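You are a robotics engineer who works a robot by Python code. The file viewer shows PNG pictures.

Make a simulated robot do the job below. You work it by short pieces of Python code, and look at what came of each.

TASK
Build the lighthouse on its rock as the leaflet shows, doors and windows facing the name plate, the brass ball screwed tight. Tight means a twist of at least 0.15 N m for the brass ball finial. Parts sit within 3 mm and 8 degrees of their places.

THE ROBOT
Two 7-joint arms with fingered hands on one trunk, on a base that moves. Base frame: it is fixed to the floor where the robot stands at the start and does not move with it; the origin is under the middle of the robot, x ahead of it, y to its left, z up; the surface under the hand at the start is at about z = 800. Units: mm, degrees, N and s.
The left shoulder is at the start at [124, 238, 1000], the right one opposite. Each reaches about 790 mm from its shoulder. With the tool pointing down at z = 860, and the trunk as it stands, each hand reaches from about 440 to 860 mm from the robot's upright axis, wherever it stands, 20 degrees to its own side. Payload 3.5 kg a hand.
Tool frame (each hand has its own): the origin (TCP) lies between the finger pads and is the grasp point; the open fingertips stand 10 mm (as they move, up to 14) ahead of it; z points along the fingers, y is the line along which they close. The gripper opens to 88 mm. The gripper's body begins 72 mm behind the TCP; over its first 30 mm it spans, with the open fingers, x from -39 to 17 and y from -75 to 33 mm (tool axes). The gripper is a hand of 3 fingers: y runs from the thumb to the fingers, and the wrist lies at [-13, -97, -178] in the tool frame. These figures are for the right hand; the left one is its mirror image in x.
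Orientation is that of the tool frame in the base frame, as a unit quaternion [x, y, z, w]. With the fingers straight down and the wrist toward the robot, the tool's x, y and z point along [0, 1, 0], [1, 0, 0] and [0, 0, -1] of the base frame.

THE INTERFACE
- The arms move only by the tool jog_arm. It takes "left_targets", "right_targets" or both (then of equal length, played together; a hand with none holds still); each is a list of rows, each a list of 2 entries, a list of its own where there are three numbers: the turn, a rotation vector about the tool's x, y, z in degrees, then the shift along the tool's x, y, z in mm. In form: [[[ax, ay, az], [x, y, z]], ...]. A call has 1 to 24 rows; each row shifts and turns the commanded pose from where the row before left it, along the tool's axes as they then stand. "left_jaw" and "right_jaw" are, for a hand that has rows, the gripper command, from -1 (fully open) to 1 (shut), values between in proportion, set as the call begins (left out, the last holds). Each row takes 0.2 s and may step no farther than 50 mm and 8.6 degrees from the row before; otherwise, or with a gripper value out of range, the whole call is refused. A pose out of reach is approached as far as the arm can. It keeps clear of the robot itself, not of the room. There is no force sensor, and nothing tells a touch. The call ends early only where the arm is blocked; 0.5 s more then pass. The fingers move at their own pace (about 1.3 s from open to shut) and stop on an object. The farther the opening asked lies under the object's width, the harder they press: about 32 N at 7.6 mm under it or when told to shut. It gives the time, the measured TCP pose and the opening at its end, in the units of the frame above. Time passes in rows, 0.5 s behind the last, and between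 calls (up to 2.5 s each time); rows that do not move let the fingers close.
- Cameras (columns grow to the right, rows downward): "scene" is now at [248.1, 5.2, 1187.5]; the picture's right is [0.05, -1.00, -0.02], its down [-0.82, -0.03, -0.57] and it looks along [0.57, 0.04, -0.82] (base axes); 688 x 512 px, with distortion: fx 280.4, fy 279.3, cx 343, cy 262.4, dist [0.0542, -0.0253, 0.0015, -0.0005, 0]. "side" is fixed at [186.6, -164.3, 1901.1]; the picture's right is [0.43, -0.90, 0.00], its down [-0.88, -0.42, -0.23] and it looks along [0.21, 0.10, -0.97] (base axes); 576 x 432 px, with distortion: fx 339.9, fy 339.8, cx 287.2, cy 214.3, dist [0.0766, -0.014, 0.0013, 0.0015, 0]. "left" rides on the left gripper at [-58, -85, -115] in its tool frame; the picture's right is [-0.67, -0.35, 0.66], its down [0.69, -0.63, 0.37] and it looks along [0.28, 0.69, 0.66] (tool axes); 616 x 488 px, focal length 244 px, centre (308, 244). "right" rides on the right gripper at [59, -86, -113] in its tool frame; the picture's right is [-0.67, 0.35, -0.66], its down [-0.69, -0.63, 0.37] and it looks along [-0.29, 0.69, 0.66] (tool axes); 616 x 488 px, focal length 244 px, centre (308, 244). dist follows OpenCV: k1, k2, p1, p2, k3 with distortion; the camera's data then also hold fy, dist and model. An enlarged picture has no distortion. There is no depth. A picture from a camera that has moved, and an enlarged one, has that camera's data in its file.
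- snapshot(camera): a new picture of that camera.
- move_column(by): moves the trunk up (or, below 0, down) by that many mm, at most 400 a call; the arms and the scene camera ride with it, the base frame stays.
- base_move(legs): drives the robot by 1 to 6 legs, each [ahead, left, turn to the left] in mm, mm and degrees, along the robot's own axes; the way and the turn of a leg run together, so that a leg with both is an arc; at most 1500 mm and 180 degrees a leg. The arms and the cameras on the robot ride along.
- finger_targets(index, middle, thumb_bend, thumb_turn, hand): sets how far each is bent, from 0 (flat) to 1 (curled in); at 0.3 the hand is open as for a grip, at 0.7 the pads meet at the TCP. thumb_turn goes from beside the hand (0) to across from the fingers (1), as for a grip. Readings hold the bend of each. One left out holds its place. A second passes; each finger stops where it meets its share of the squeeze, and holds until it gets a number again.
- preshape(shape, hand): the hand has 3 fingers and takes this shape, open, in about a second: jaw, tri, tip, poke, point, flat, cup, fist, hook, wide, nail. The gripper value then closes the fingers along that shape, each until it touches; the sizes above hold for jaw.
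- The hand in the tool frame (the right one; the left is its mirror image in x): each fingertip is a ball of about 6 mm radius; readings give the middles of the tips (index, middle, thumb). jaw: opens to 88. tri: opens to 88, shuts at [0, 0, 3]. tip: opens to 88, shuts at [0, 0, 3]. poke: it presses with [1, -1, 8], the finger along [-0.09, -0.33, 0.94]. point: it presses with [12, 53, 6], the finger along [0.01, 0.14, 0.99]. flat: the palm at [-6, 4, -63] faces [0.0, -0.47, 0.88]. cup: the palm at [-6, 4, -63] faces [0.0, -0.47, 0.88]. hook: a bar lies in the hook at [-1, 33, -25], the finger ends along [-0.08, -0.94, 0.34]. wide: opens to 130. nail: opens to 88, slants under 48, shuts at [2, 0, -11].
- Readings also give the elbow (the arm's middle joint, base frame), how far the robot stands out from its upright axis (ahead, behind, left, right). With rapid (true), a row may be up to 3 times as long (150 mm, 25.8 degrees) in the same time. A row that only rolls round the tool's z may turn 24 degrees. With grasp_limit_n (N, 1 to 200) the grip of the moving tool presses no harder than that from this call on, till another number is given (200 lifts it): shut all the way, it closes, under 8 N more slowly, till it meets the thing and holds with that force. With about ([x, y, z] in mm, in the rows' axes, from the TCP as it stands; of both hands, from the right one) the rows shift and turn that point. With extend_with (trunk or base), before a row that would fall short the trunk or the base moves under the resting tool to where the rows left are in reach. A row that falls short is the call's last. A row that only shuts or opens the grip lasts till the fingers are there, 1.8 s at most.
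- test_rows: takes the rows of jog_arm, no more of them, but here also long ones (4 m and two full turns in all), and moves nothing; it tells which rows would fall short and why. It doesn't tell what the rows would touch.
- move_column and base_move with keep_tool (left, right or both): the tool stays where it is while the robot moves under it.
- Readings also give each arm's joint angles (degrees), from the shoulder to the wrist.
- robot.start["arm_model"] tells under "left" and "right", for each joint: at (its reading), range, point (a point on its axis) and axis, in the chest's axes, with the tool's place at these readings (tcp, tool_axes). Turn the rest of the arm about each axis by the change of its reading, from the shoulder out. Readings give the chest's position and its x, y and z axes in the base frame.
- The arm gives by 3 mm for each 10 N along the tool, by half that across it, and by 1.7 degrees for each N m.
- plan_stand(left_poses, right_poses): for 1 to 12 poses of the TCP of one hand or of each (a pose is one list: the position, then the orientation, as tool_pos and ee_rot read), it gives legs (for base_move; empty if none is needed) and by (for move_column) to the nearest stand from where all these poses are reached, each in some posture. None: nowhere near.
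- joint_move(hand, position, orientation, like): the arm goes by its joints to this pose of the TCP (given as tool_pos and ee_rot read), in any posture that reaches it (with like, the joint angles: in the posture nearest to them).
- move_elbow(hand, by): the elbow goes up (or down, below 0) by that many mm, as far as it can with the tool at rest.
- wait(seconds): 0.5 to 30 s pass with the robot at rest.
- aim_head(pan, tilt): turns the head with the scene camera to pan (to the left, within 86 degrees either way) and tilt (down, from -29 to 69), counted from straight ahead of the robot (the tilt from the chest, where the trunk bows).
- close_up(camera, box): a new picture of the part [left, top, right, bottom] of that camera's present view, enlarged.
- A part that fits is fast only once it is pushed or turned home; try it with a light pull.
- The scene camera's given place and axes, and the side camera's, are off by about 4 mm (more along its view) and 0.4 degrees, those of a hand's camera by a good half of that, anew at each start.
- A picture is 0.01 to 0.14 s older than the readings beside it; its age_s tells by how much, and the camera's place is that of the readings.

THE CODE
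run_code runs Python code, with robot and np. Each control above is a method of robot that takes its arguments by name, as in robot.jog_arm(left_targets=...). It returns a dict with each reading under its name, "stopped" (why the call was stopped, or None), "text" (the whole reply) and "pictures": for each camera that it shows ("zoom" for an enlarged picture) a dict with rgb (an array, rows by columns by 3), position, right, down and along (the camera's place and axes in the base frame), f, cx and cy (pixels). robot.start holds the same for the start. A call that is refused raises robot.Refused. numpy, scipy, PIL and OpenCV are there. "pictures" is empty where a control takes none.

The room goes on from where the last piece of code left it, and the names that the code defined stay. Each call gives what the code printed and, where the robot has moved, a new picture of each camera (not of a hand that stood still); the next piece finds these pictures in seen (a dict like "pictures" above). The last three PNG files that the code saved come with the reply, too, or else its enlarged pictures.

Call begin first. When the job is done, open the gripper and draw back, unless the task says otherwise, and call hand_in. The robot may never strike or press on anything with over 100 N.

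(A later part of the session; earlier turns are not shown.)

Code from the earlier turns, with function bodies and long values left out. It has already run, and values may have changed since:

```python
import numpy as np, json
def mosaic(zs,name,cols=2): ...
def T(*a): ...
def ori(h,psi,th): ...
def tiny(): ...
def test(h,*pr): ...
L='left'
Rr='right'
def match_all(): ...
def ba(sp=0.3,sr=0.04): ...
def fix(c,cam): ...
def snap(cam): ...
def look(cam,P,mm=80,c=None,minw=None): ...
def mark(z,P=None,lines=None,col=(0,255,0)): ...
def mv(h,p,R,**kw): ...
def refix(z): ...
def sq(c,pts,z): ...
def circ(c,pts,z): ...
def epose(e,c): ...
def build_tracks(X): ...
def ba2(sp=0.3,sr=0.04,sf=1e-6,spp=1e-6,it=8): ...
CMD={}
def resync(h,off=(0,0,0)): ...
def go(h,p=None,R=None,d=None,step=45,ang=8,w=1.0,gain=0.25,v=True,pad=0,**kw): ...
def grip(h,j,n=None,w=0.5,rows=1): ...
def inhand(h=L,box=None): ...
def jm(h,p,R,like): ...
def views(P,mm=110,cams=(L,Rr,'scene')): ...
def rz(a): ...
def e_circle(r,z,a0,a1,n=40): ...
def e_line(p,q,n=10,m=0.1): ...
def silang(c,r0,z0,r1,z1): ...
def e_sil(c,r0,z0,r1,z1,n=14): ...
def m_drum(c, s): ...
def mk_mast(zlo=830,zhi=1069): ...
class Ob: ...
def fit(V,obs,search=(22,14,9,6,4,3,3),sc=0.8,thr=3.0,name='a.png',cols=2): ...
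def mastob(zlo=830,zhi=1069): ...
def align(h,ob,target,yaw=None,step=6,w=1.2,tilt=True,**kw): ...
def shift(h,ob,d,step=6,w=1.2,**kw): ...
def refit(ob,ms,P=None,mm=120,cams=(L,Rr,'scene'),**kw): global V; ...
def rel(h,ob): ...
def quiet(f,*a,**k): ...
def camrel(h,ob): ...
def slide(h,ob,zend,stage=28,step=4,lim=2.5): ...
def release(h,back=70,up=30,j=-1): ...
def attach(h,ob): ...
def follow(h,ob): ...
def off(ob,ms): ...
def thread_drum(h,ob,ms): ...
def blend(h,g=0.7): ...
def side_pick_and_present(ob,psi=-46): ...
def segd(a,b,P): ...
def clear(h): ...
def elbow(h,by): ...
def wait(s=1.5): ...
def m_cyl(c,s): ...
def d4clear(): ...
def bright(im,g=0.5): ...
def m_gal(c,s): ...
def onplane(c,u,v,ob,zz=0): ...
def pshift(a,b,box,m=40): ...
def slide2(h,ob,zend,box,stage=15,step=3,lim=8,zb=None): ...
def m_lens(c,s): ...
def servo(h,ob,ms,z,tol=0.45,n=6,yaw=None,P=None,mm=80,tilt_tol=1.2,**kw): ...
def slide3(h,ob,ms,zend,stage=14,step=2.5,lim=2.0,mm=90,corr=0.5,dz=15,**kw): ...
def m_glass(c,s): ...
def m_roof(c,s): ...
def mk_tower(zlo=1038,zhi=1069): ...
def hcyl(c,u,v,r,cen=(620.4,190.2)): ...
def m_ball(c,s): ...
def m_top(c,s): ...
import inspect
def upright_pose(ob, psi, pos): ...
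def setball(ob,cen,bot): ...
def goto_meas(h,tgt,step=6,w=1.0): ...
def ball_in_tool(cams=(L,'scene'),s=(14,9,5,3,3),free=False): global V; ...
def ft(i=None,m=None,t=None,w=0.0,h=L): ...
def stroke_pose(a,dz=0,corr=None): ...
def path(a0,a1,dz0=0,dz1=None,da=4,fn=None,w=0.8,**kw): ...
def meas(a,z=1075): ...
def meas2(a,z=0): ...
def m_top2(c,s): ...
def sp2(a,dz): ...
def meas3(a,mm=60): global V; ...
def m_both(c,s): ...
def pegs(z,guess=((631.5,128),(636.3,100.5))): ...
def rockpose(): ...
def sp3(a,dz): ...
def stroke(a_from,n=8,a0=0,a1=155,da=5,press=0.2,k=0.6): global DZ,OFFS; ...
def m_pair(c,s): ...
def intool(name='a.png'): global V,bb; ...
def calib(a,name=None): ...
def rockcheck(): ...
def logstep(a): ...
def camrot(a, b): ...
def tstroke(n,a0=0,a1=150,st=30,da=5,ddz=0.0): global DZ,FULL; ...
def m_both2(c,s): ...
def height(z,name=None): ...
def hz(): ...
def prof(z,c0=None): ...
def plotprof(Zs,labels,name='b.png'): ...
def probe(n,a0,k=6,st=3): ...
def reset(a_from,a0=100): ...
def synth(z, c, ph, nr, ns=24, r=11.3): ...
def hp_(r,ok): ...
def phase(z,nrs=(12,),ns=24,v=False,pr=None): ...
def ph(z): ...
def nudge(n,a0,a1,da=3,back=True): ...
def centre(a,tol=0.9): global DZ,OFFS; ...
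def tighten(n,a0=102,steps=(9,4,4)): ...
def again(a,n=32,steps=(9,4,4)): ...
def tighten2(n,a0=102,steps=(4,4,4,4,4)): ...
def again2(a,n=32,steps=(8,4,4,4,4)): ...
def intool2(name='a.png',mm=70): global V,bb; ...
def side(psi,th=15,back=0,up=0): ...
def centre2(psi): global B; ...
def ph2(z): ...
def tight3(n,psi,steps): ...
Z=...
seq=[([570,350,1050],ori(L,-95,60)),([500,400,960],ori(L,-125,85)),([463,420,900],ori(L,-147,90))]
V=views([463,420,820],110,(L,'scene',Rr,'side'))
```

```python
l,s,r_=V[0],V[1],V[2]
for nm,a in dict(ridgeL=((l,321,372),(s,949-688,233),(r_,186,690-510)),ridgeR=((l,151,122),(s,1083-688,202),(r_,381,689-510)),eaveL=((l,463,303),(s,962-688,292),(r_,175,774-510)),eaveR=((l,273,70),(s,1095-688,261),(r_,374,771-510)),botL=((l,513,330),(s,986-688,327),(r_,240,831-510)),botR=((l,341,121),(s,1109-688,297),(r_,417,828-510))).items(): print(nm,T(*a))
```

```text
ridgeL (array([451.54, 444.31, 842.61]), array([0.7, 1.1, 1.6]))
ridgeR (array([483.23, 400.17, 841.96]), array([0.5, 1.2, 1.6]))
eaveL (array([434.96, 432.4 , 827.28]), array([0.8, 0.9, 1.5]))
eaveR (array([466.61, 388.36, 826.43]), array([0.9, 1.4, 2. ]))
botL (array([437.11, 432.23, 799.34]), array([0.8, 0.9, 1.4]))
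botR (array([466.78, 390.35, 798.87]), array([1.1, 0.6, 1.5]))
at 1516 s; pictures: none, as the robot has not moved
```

```python
def m_cot(c,s):
    Lw,Dw,Hw,oy,ox,Hr=s;Lr=Lw+oy;Dr=Dw+ox;E=[]
    fx={sx:sx*c[0]>Dw for sx in(-1,1)};fy={sy:sy*c[1]>Lw for sy in(-1,1)}
    fr={sx:(c-np.array([0,0,Hr]))@np.array([sx*(Hr-Hw),0,Dr])>0 for sx in(-1,1)};fg={sy:sy*c[1]>Lr for sy in(-1,1)}
    for sx in(-1,1):
        if sx*c[0]>Dw+6: E.append(e_line([sx*Dw,-Lw,0],[sx*Dw,Lw,0],16))
        if fr[sx]: E.append(e_line([sx*Dr,-Lr,Hw],[sx*Dr,Lr,Hw],16))
        for sy in(-1,1):
            if fx[sx]!=fy[sy]: E.append(e_line([sx*Dw,sy*Lw,0],[sx*Dw,sy*Lw,Hw-8],8))
            if fr[sx] or fg[sy]: E.append(e_line([sx*Dr,sy*Lr,Hw],[0,sy*Lr,Hr],9))
    for sy in(-1,1):
        if sy*c[1]>Lw+6: E.append(e_line([-Dw,sy*Lw,0],[Dw,sy*Lw,0],12))
        if fg[sy]: E.append(e_line([-Dr,sy*Lr,Hw],[Dr,sy*Lr,Hw],12))
    E.append(e_line([0,-Lr,Hr],[0,Lr,Hr],16));return E
def m_cot_frozen():
    cache={}
    def f(c,s):
        key=tuple(np.round(c/25))
        return m_cot(c,s)
    return f
class Cot(Ob):
    def pts(s,x,C):
        p,R,sh=s.at(x);key=id(s),tuple(np.round(C/8))
        c0=s.R.T@(s.cam(C)-s.p);E=s.model(c0,sh)
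        return np.vstack([e[0] for e in E])@R.T+p,np.vstack([e[1] for e in E])@R.T
    def cam(s,C):
        # the nearest of the given camera places, so that the set of edges stays the same within a fit
        return min((v['position'] for v in s.V),key=lambda q:np.linalg.norm(q-C))
co=Cot(m_cot,[467.4,422.2,800.3],rz(215.6),[25.7,18.7,27.5,1.5,1.7,42.7],sp=(3,3,0.5),sr=(.01,.01,4),ss=(1,1,1,.7,.7,1))
co.V=V;fit(V[:3],[co],search=(14,9,6,4,3,3),thr=2,sc=1.2);tiny()
```

```text
ob 0 p [467.12 421.65 800.06] tilt [ 0. -0.] yaw -144.4 shape [25.9  18.91 27.93  1.47  1.74 43.24] sd [0.72 0.81 0.46 0.01 0.01 0.11]
inliers 0.98 cam [ 0.3 -0.1  1.2  1.2 -0.2  0.3 -1.4  0.4 -0.2]
at 1516 s; pictures: a.png, t.png
```

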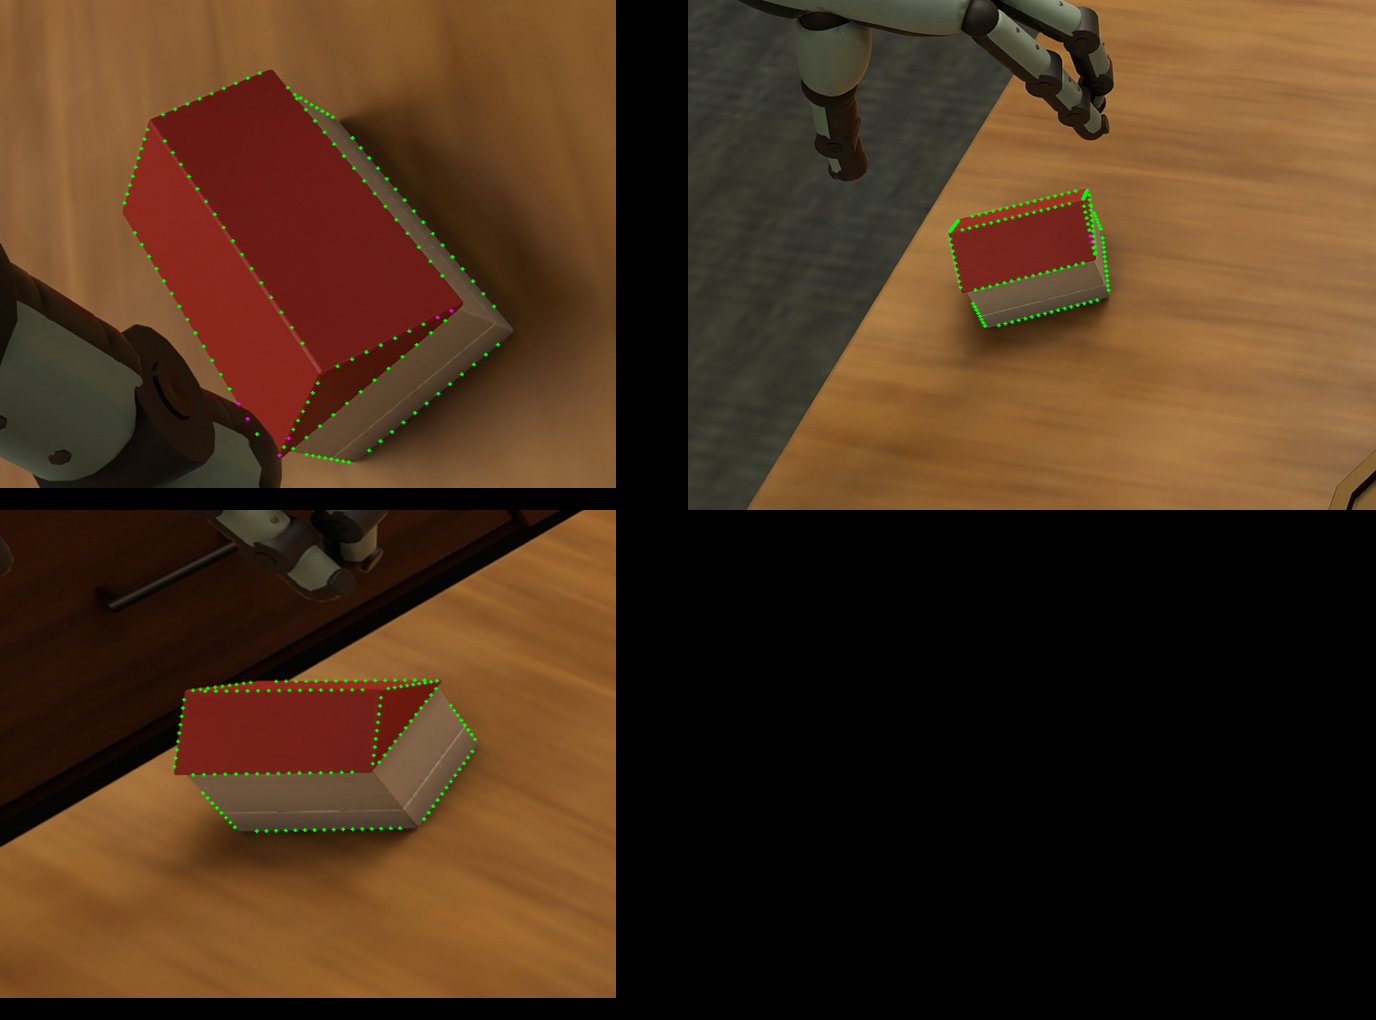

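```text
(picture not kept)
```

```python
co.pr[6:]=0.03
psi=co.yaw();R=ori(L,psi,90);tcp=co.p+[0,0,17]-R@np.array([1.2,-1.0,3])
test(L,(tcp,R),(tcp+[0,0,25],R),([505,385,850],ori(L,-95,90)),([550,352,845],ori(L,-40,90)),([550,352,820],ori(L,-40,90)))
go(L,tcp+[0,0,35],R,step=15,w=0.8);goto_meas(L,tcp+[0,0,12],step=8,w=0.6);goto_meas(L,tcp,step=5,w=0.8)
z1=look(L,co.p+[0,0,20],120)
grip(L,1,10,w=0.5)
def cfit(cams=(L,'scene',Rr),extra=(),mm=110,search=(14,9,6,3,3),sc=1.0,name='a.png'):
    global V
    V=views(co.p+[0,0,18],mm,cams);co.V=V;fit(V,[co,*extra],search=search,thr=2,sc=sc,name=name)
co.pr[:6]=[3,3,1,2,2,3];cfit();attach(L,co);tiny()
```

```text
every row is in reach
left fingertips at the last pose, as now bent (base frame): [[584.0, 385.0, 818.0], [572.0, 393.0, 818.0], [521.0, 318.0, 818.0]]
left at [466.7, 419.5, 853.5] err [-0.  -0.6 -1.6] [ 0.  -0.  -0.1] q [ 68.  89. -95.  87. -42.  41.  89.] elb [ 182.  517. 1199.] w 77.8
left at [467.0, 420.5, 834.8] err [ 0.2 -0.1  1.6] [ 0.  -0.  -0.1] q [ 66.  87. -94.  85. -40.  40.  87.] elb [ 188.  514. 1183.] w 77.8
left at [466.4, 421.8, 819.1] err [-0.1  1.5  0.6] [ 0.  -0.  -0.1] q [ 63.  85. -93.  83. -39.  39.  85.] elb [ 188.  510. 1176.] w 77.8
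grip 46.4 [[-5.5, 30.3, 2.9], [9.0, 30.6, 3.4], [0.0, -30.0, 2.3]] [466.4, 421.8, 818.9]
ob 0 p [466.38 421.43 800.34] tilt [0.41 0.53] yaw -143.6 shape [25.9  18.92 27.93  1.47  1.74 43.24] sd [0.6  0.67 0.58 0.14 0.14 0.13]
inliers 0.79 cam [ 0.9  0.1  0.2  0.9 -0.5 -0.  -1.6  0.4 -0.4]
at 1524 s; pictures: scene, left, side, a.png, t.png
```

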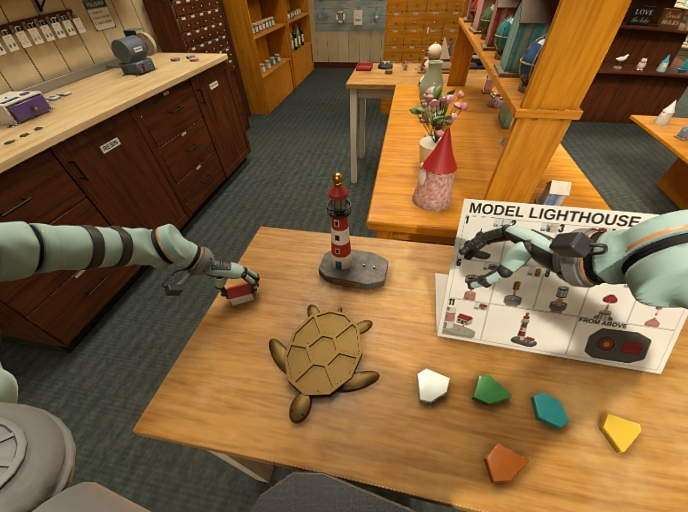

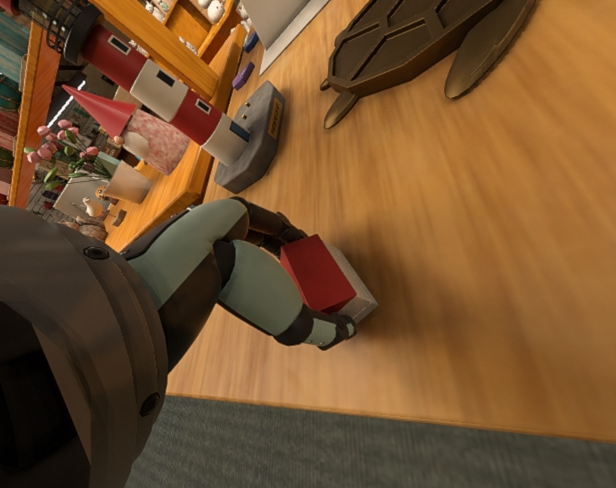

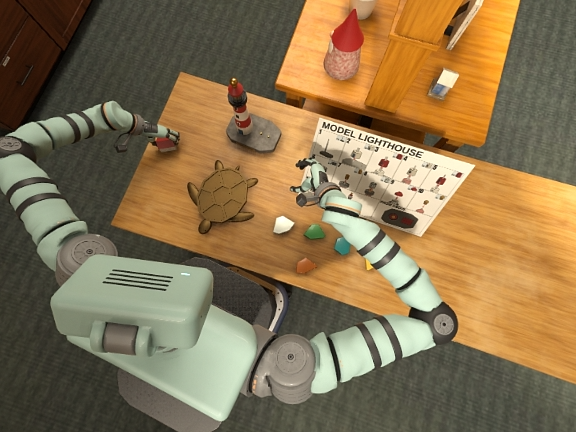

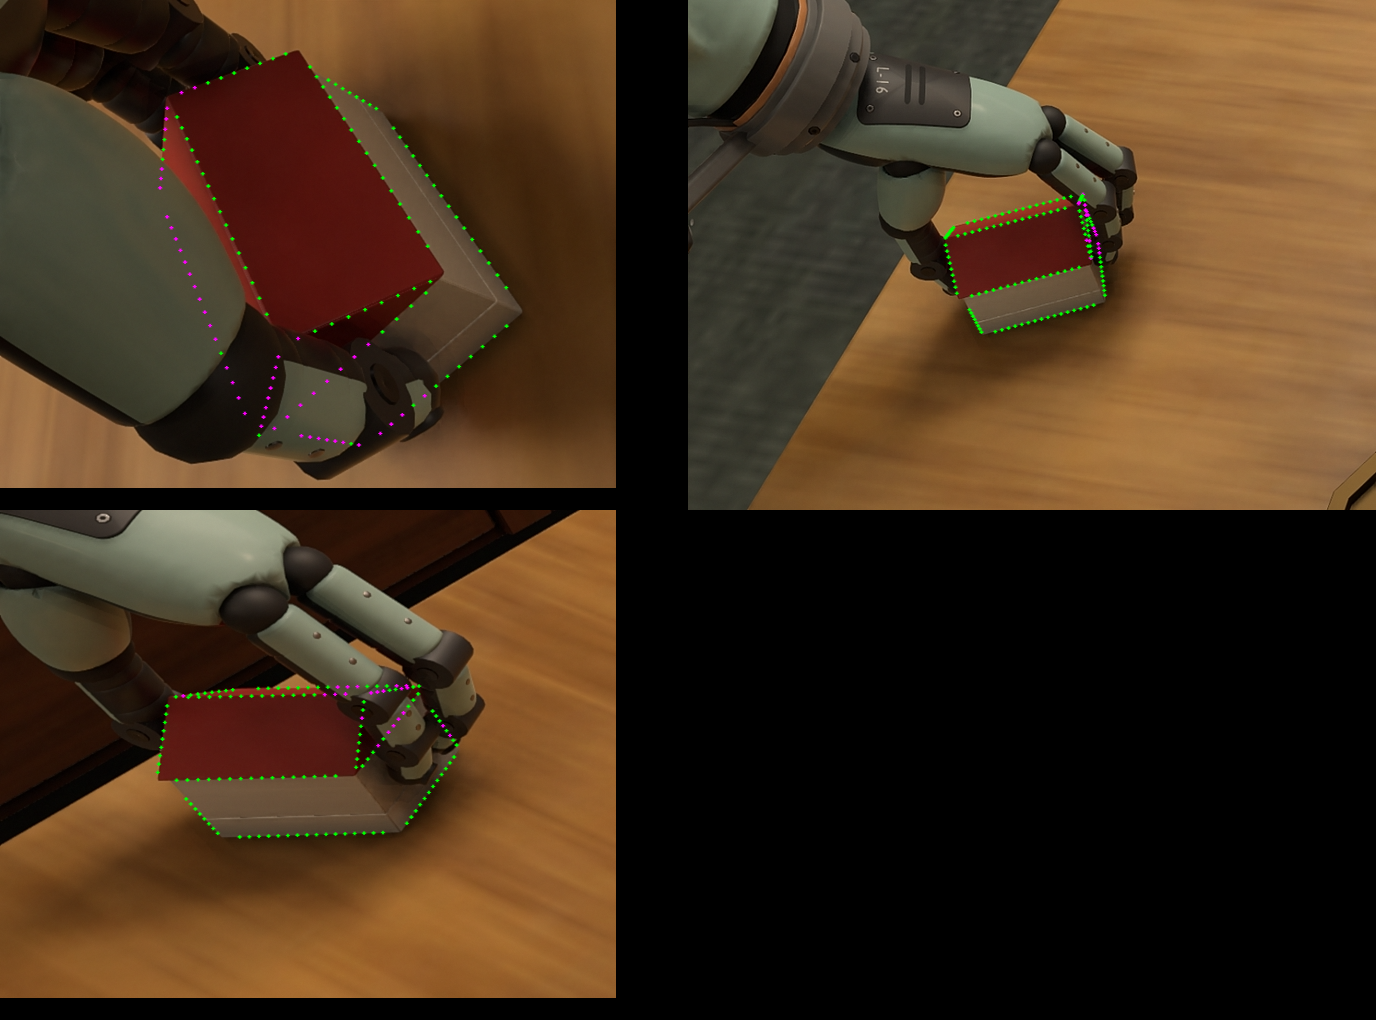

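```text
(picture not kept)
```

```python
go(L,d=[0,0,22],step=6,w=0.2,gain=0)
go(L,[490,395,843],ori(L,-115,90),step=15,ang=6,w=0.1,gain=0)
go(L,[520,372,843],ori(L,-80,90),step=15,ang=6,w=0.1,gain=0);clear(L)
go(L,[548,354,840],ori(L,-45,90),step=15,ang=5,w=1.0,gain=0);clear(L)
follow(L,co);co.pr[:6]=[3,3,2,3,3,3];cfit();tiny()
```

```text
left at [466.7, 422.0, 840.5] err [0.2 1.7 0. ] [-0.   0.1 -0.1] q [ 66.  87. -94.  86. -41.  41.  87.] elb [ 186.  513. 1192.] w 46.4
left at [491.1, 397.2, 843.0] err [1.1 2.2 0. ] [-0.2 -0.3  0.2] q [  89.   82. -126.   96.  -47.    4.  145.] elb [ 219.  493. 1237.] w 46.4
left at [521.7, 373.8, 843.8] err [1.7 1.8 0.8] [ 0.2  0.3 -0. ] q [ 106.   66. -147.  101.   28.  -29.  134.] elb [ 286.  428. 1269.] w 46.1
  to mast: forearm 266 hand 216 cam 206 leaflet corner 463 wrist [ 425.  369. 1022.]
left at [548.2, 355.8, 841.0] err [0.2 1.8 1. ] [-0.  -0.1 -0.2] q [  94.   61. -122.   94.   69.  -63.  140.] elb [ 302.  416. 1228.] w 46.6
  to mast: forearm 185 hand 174 cam 113 leaflet corner 384 wrist [ 470.  297. 1019.]
ob 0 p [548.42 355.39 821.59] tilt [ 0.96 -0.43] yaw -42.8 shape [25.9  18.91 27.93  1.47  1.74 43.24] sd [0.63 0.67 0.69 0.15 0.14 0.12]
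inliers 0.71 cam [ 0.9  0.1  0.4  0.8 -0.8  0.2 -1.6  0.8 -0.4]
at 1533 s; pictures: scene, left, side, a.png, t.png
```

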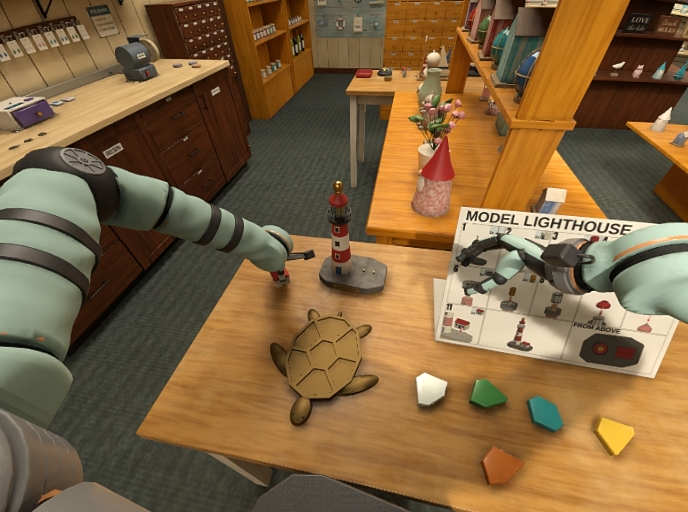

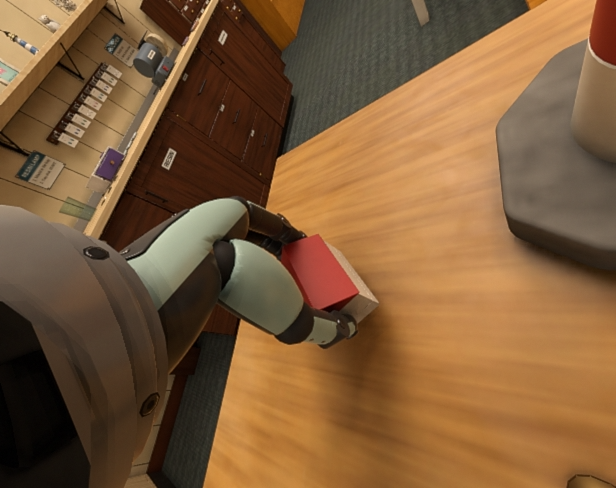

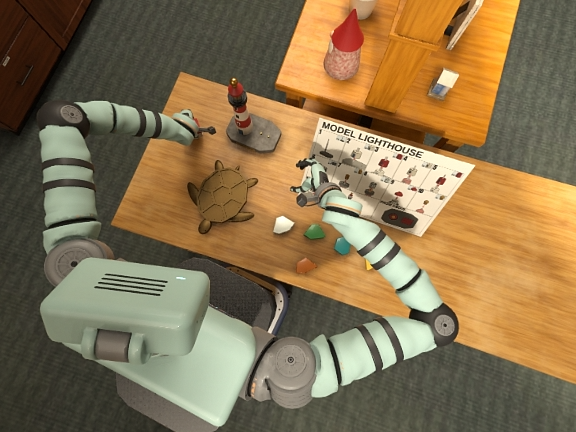

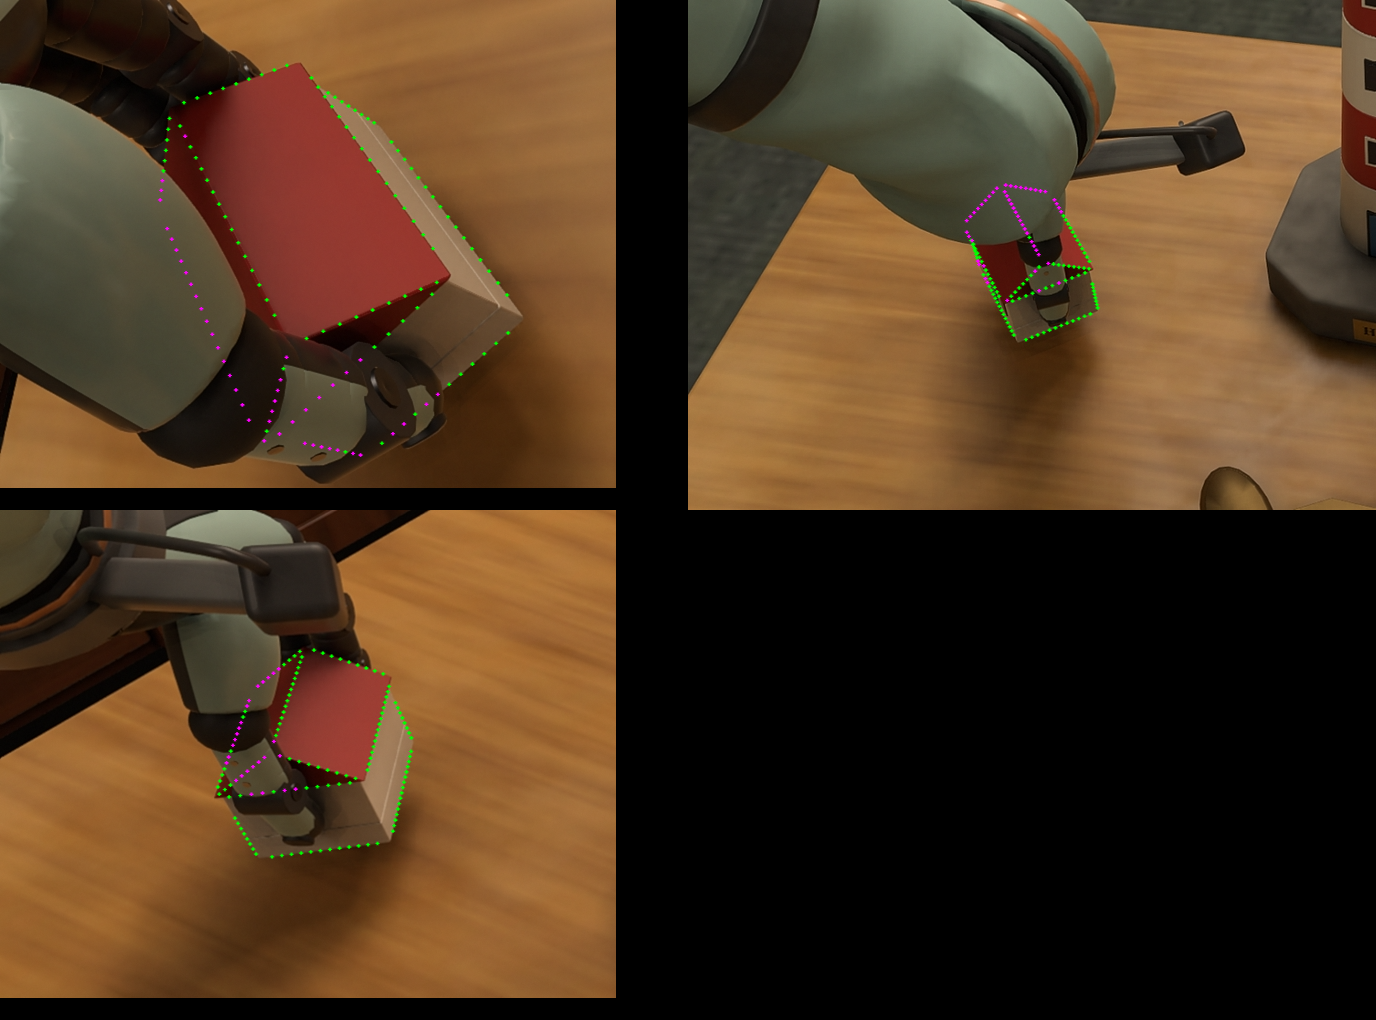

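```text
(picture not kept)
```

```python
go(L,d=[0,0,-16],step=6,w=0.3,gain=0);go(L,d=[0,0,-5.8],step=1.5,w=0.5,gain=0)
grip(L,-0.75,w=0.4)
go(L,d=[0,0,55],step=12,w=0.1,gain=0)
elbow(L,-90)
go(L,[548,356,880],ori(L,-133,90),step=15,ang=7,w=1.0,gain=0,left_jaw=-0.5)
co.p[2]=800.3;co.R=rz(co.yaw());co.pr[:6]=[3,3,0.5,.01,.01,3];cfit();tiny()
```

```text
left at [548.8, 353.8, 824.9] err [ 0.8 -0.2  0.9] [-0.  -0.1 -0.2] q [  92.   59. -122.   92.   68.  -62.  140.] elb [ 307.  411. 1215.] w 46.2
left at [548.1, 355.8, 819.4] err [0.1 1.8 1.2] [-0.  -0.1 -0.2] q [  91.   59. -122.   91.   67.  -62.  140.] elb [ 309.  412. 1210.] w 46.2
grip 78.6 [[-5.4, 43.8, 4.1], [8.0, 43.9, 3.5], [0.3, -46.3, 3.5]] [548.1, 355.8, 819.5]
left at [547.5, 355.6, 874.4] err [-0.5  1.6  1.2] [-0.  -0.1 -0.2] q [  97.   64. -121.   97.   72.  -66.  137.] elb [ 293.  422. 1244.] w 78.6
elbow [255.7, 464.0, 1164.5] [68.7, 68.1, -79.9, 97.6, 70.0, -86.8, 128.7] [-1.   1.2  0.4]
left at [548.6, 356.5, 880.9] err [0.6 0.5 0.9] [-0.2  0.2  0.4] q [ 60.  75. -70.  82. 125. -44. -27.] elb [ 220.  496. 1161.] w 65.4
ob 0 p [548.31 356.64 800.2 ] tilt [0. 0.] yaw -44.5 shape [25.9  18.91 27.93  1.46  1.74 43.24] sd [0.61 0.63 0.41 0.01 0.01 0.11]
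inliers 0.95 cam [ 1.2  0.4  0.6  0.6 -0.8  0.  -1.8  0.2 -0.2]
at 1546 s; pictures: scene, left, side, a.png, t.png
```

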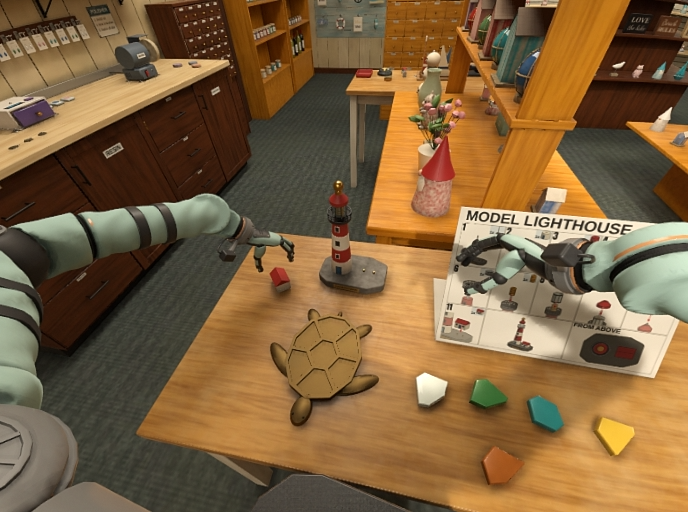

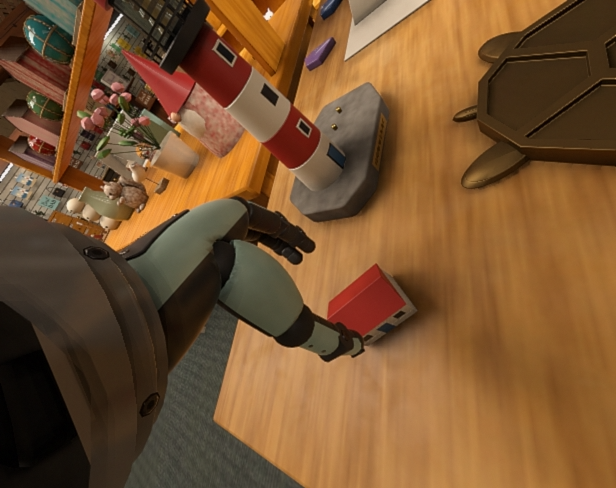

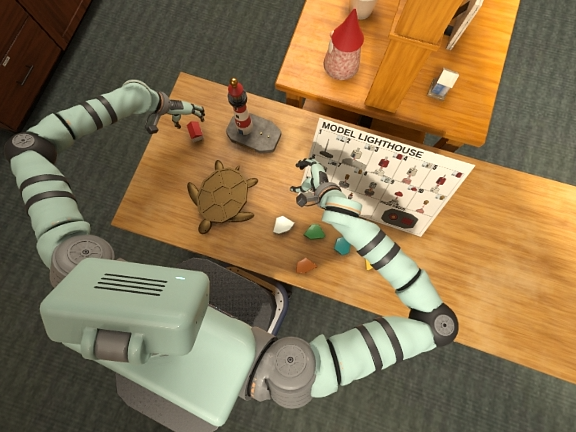

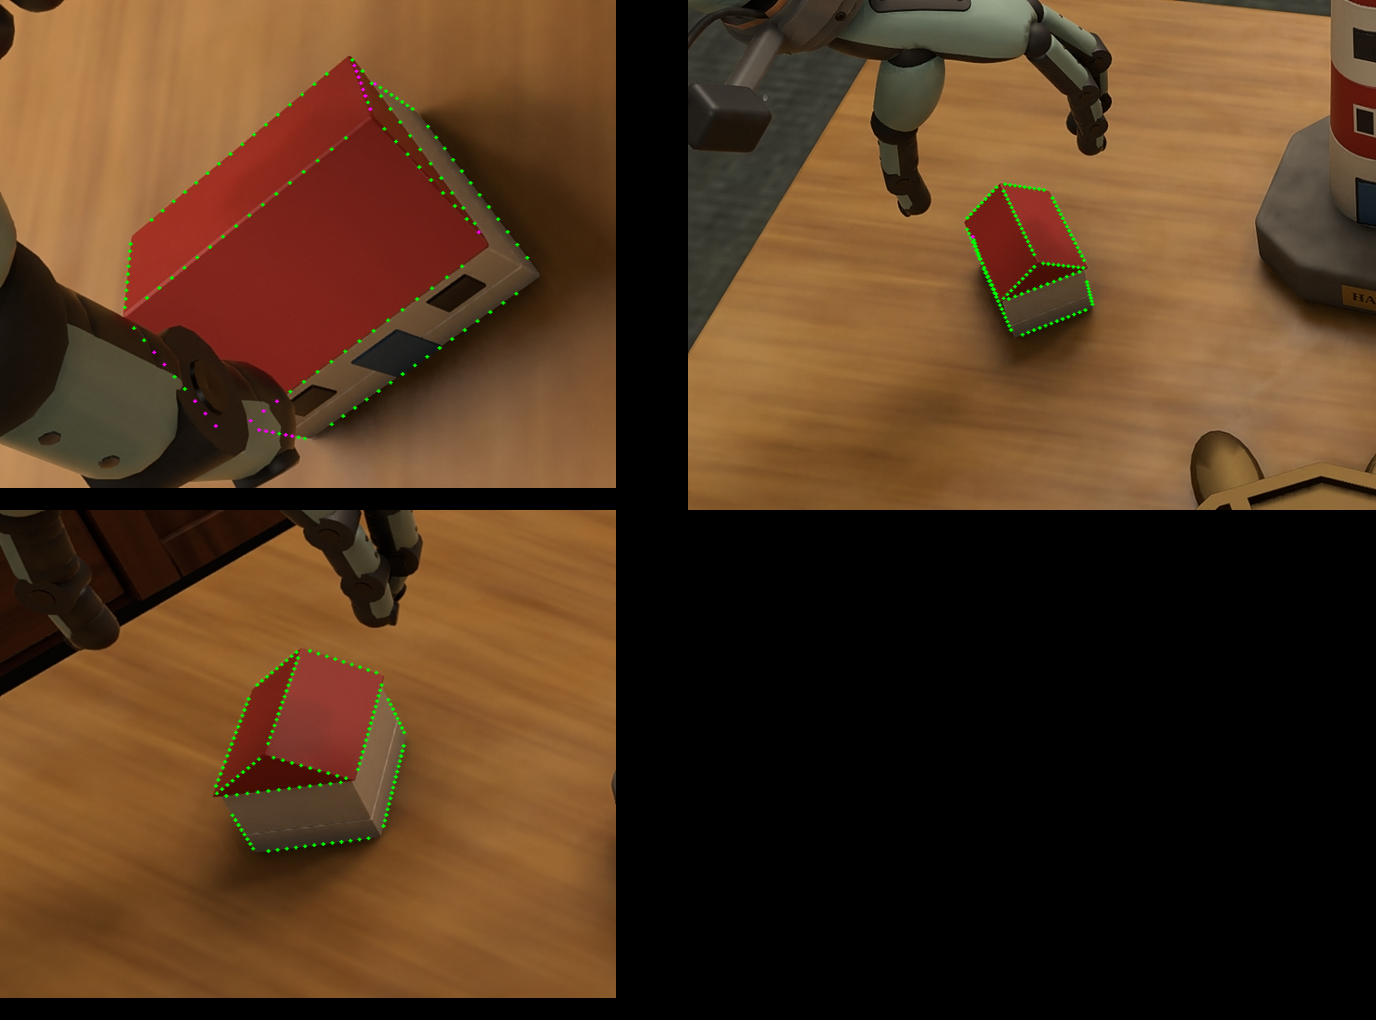

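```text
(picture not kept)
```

```python
psi=co.yaw()-90;R=ori(L,psi,90);tcp=co.p+[0,0,17]-R@np.array([1.2,-1.0,3])
goto_meas(L,tcp+[0,0,30],step=12,w=0.3);go(L,R=R,w=0.4,gain=0);goto_meas(L,tcp+[0,0,10],step=8,w=0.6);goto_meas(L,tcp,step=5,w=0.8)
grip(L,1,14,w=0.5)
co.pr[:6]=[3,3,1,2,2,3];cfit();attach(L,co);tiny();print(co.hp)
Rp=ori(L,-89,90)
seq=[(tcp+[0,0,70],R),([510,300,905],ori(L,-110,90)),([505,170,905],Rp),([560,125,900],Rp),([636,134,885],Rp),([636,134,843],Rp)]
test(L,*seq)
```

```text
left at [549.9, 354.0, 851.1] err [ 2.3 -0.6  1.8] [-0.2  0.2  0.4] q [ 57.  72. -70.  79. 124. -41. -29.] elb [ 226.  487. 1139.] w 65.4
left at [549.0, 355.1, 850.9] err [1.4 0.5 1.6] [-0.2  0.1  0.3] q [ 57.  72. -69.  78. 125. -43. -32.] elb [ 225.  486. 1139.] w 65.4
left at [547.8, 355.5, 828.9] err [1.  0.9 0.3] [-0.2  0.1  0.3] q [ 54.  70. -68.  76. 125. -41. -34.] elb [ 227.  481. 1126.] w 65.4
left at [548.3, 354.4, 820.9] err [1.2 0.3 1. ] [-0.2  0.1  0.3] q [ 54.  68. -68.  74. 125. -41. -35.] elb [ 226.  480. 1120.] w 65.4
grip 30.9 [[-5.2, 20.8, 3.5], [8.3, 21.0, 2.4], [0.0, -23.3, 2.7]] [548.3, 354.4, 820.8]
ob 0 p [548.99 356.76 799.85] tilt [-0.05  0.25] yaw -43.2 shape [25.9  18.91 27.93  1.46  1.74 43.24] sd [0.62 0.66 0.59 0.15 0.14 0.14]
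inliers 0.80 cam [ 1.1 -0.2  0.6  0.6 -0.5  0.1 -1.7  0.6 -0.4]
[ 2.23 -1.17 20.95]
every row is in reach
left fingertips at the last pose, as now bent (base frame): [[657.0, 129.0, 840.0], [656.0, 143.0, 840.0], [612.0, 134.0, 840.0]]
at 1555 s; pictures: scene, left, side, a.png, t.png
```

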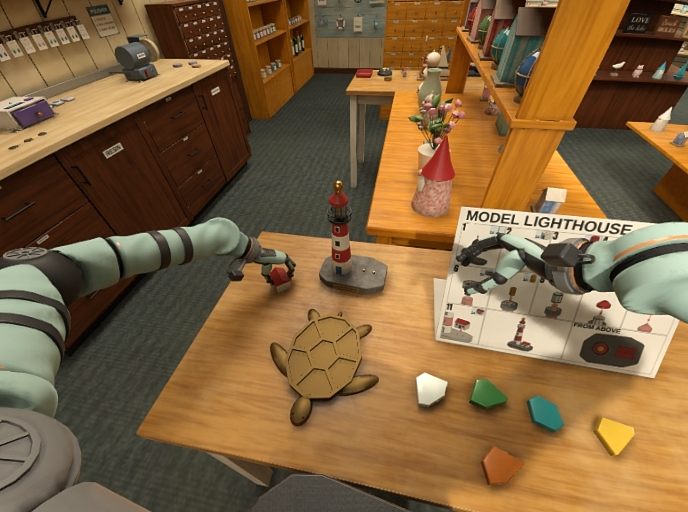

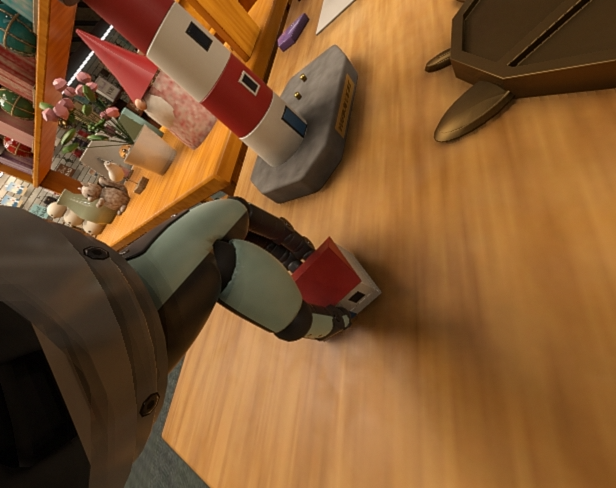

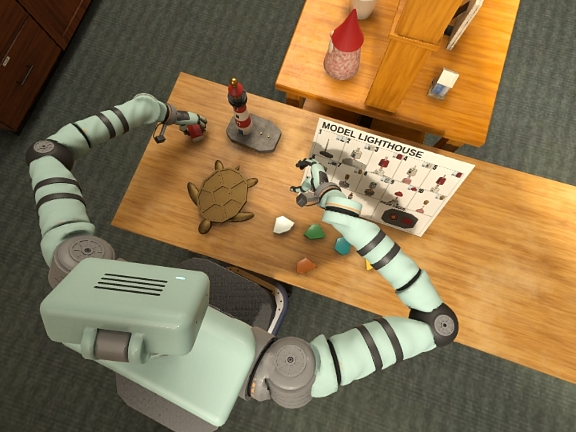

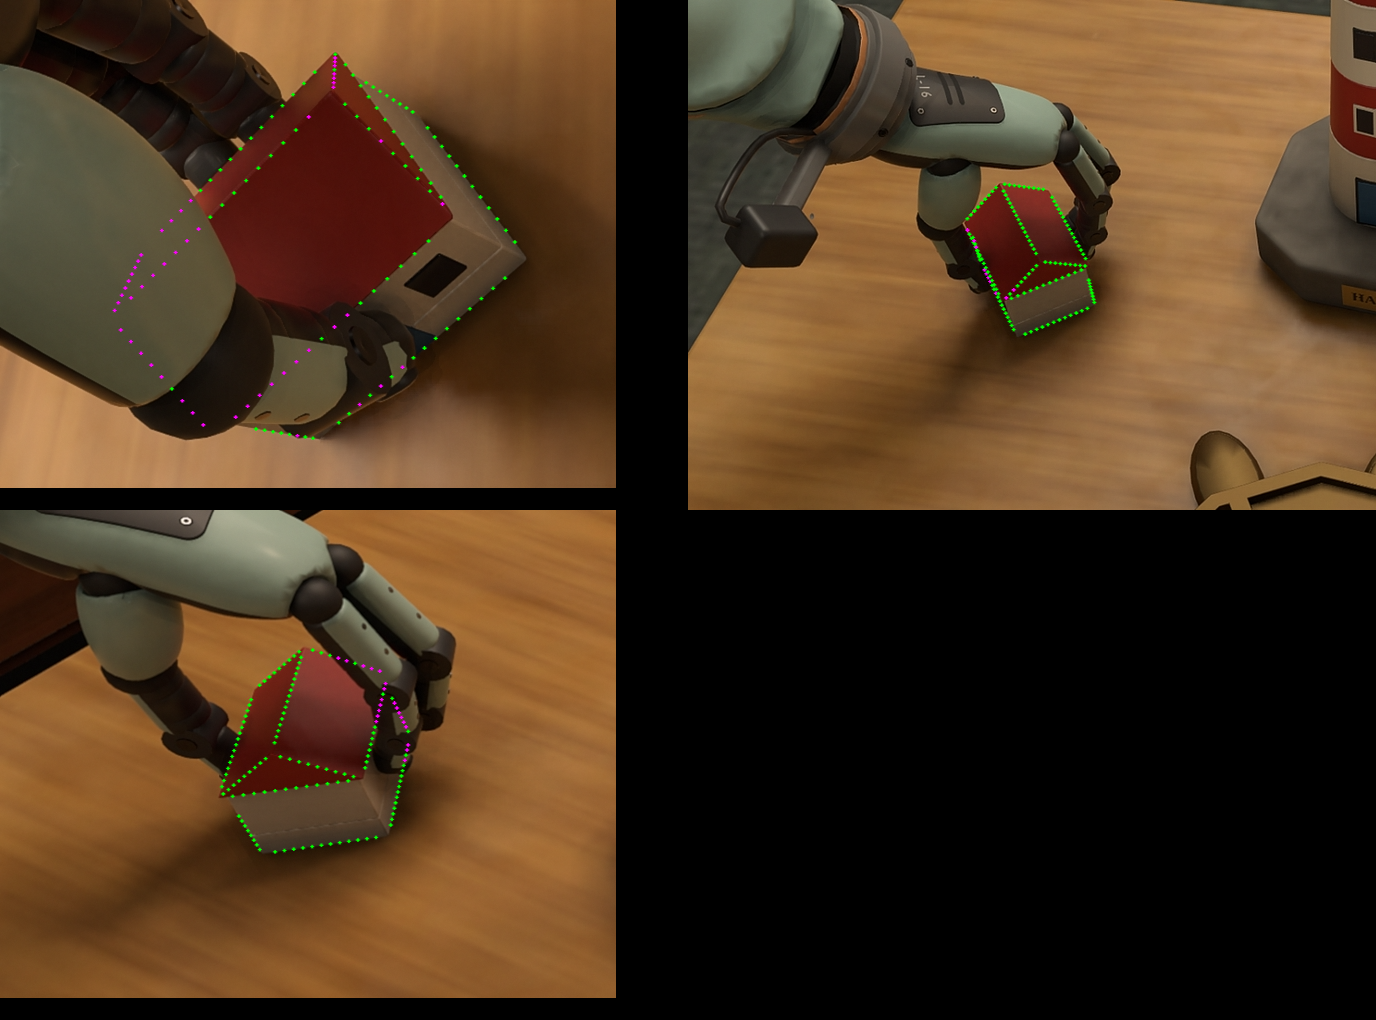

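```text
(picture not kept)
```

```python
so=[([450,-20,980],ori(Rr,80,35)),([455,15,895],ori(Rr,68,15))]
test(Rr,*so)
go(L,*seq[0],step=10,w=0.1,gain=0)
for i,(p,R) in enumerate(so): go(Rr,p,R,step=25,w=1.0 if i else 0.1,right_jaw=0.3);clear(Rr)
V=views([636,134,830],80,(Rr,'scene',L));mosaic(V,'a.png');tiny()
```

```text
every row is in reach
right fingertips at the last pose, as now bent (base frame): [[485.0, 8.0, 897.0], [484.0, 5.0, 882.0], [424.0, 31.0, 892.0]]
left at [548.2, 354.4, 892.9] err [ 0.  -0.7  2.7] [-0.2  0.1  0.3] q [ 59.  76. -67.  82. 125. -47. -27.] elb [ 218.  494. 1162.] w 30.8
right at [451.1, -19.9, 977.9] err [ 1.1  0.1 -2.1] [-0.   0.   0.1] q [ 45.  50. -51. 131.  36. -66. 136.] elb [ 247. -428. 1029.] w 31.8
  to mast: forearm 452 hand 323 cam 368 leaflet corner 213 wrist [ 329. -154. 1070.]
right at [455.1, 14.2, 893.2] err [ 0.1 -0.8 -1.8] [-0.3 -0.   0.1] q [ 20.  28. -48. 114. -15. -42. 146.] elb [ 140. -353.  906.] w 31.9
  to mast: forearm 442 hand 304 cam 365 leaflet corner 259 wrist [ 300. -112.  927.]
at 1562 s; pictures: scene, right, left, side, a.png, t.png
```

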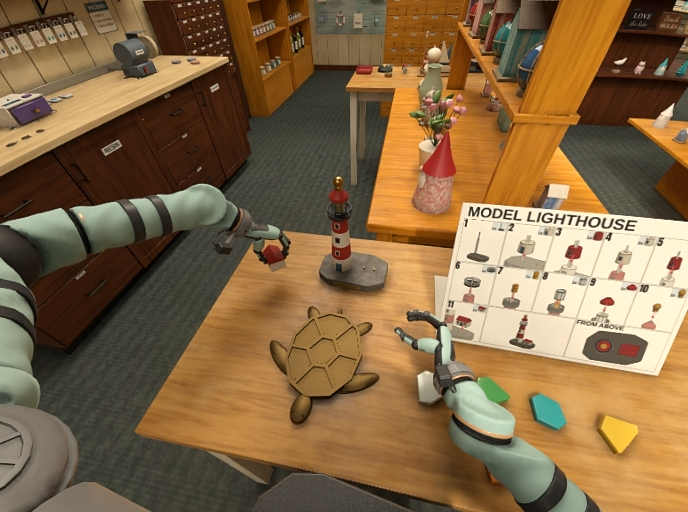

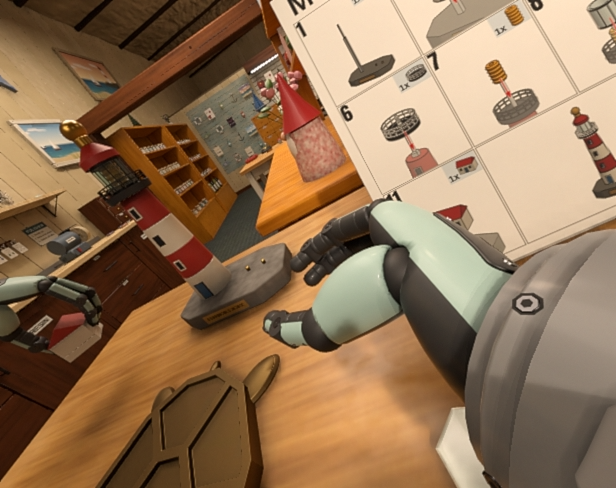

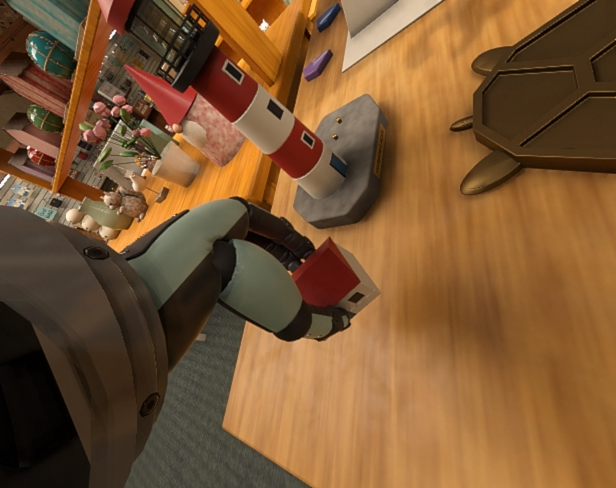

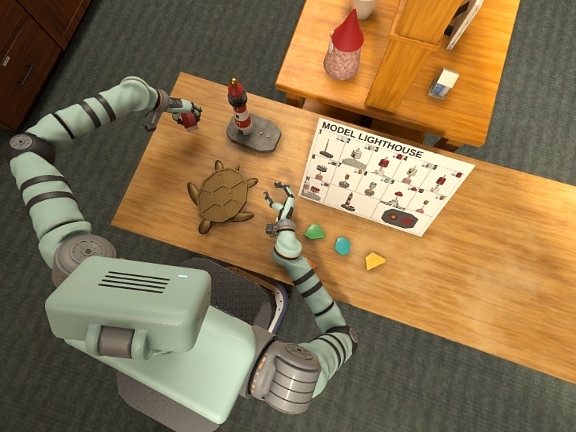

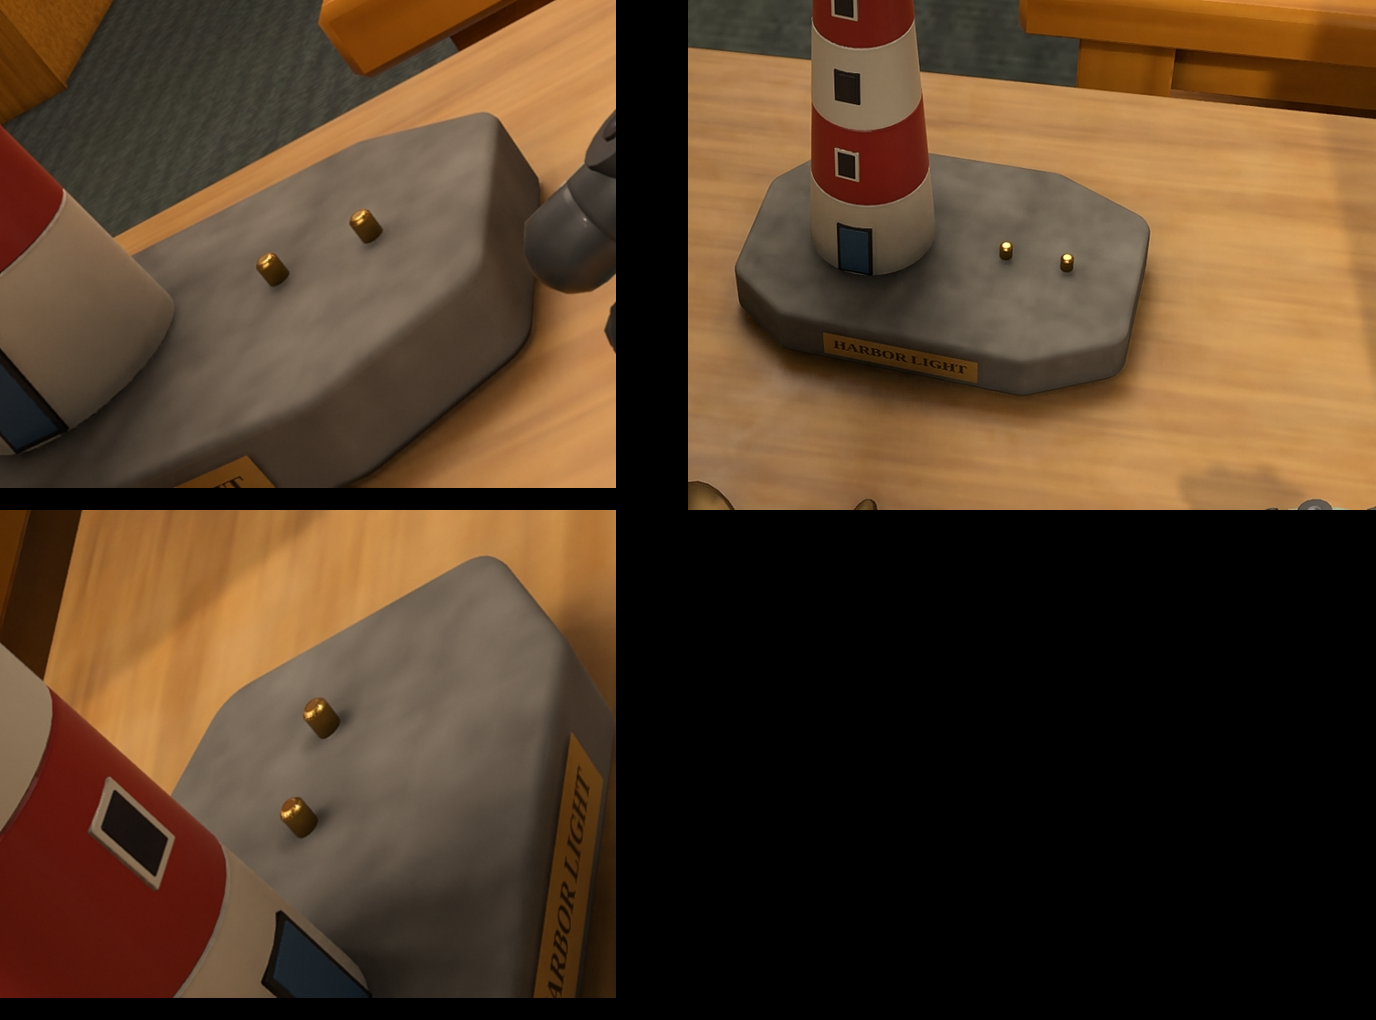

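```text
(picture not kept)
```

```python
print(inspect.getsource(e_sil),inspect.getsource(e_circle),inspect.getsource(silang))
p1,e1=T((V[0],276,274),(V[1],1006-688,254),(V[2],303,824-510));p2,e2=T((V[0],370,231),(V[1],1067-688,266),(V[2],326,725-510));print(p1,e1,p2,e2)
def m_pegs(c,s,pegs=True):
    hs,r,h,ty,tx,tr=s;E=[]
    if pegs:
      for sy in(-1,1):
        o=np.array([0,sy*hs,0]);cc=c-o;a=np.arctan2(cc[1],cc[0])
        for p,t in e_sil(cc,r,0.5,r,h-1.5,6)+[e_circle(r,0,a-1.3,a+1.3,8),e_circle(r-1.0,h,a+np.pi-0.9,a+np.pi+0.9,5)]: E.append((p+o,t))
    o=np.array([tx,ty,0]);cc=c-o;a=np.arctan2(cc[1],cc[0])
    for p,t in [e_circle(tr,0.3,a-1.3,a+1.3,30)]+e_sil(cc,tr,2,tr-1.75,38,10): E.append((p+o,t))
    return E
d=p1-p2;pg=Ob(m_pegs,[*((p1+p2)/2)[:2],824.5],rz(np.degrees(np.arctan2(d[1],d[0]))-90),[14,3,8,77,0,29],sp=(2,2,1),sr=(.01,.01,2),ss=(.5,.3,1,1.5,0.3,1))
fit(V,[pg],search=(9,6,4,3,2),thr=2,sc=1.2);tiny()
```

```text
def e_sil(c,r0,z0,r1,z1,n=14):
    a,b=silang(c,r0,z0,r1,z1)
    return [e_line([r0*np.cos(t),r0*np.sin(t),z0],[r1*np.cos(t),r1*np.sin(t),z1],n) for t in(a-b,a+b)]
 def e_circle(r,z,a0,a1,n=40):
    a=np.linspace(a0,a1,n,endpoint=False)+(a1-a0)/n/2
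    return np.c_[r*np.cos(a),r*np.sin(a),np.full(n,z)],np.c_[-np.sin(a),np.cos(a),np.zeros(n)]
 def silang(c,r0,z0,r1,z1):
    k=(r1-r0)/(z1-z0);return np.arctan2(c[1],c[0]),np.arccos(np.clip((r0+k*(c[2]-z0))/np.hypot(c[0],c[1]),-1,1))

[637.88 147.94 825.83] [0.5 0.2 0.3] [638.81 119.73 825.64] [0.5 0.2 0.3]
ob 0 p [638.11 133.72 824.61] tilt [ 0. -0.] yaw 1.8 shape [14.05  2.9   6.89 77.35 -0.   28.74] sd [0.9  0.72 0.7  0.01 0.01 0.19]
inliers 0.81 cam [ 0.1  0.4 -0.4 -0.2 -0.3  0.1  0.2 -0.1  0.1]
at 1562 s; pictures: a.png, t.png
```

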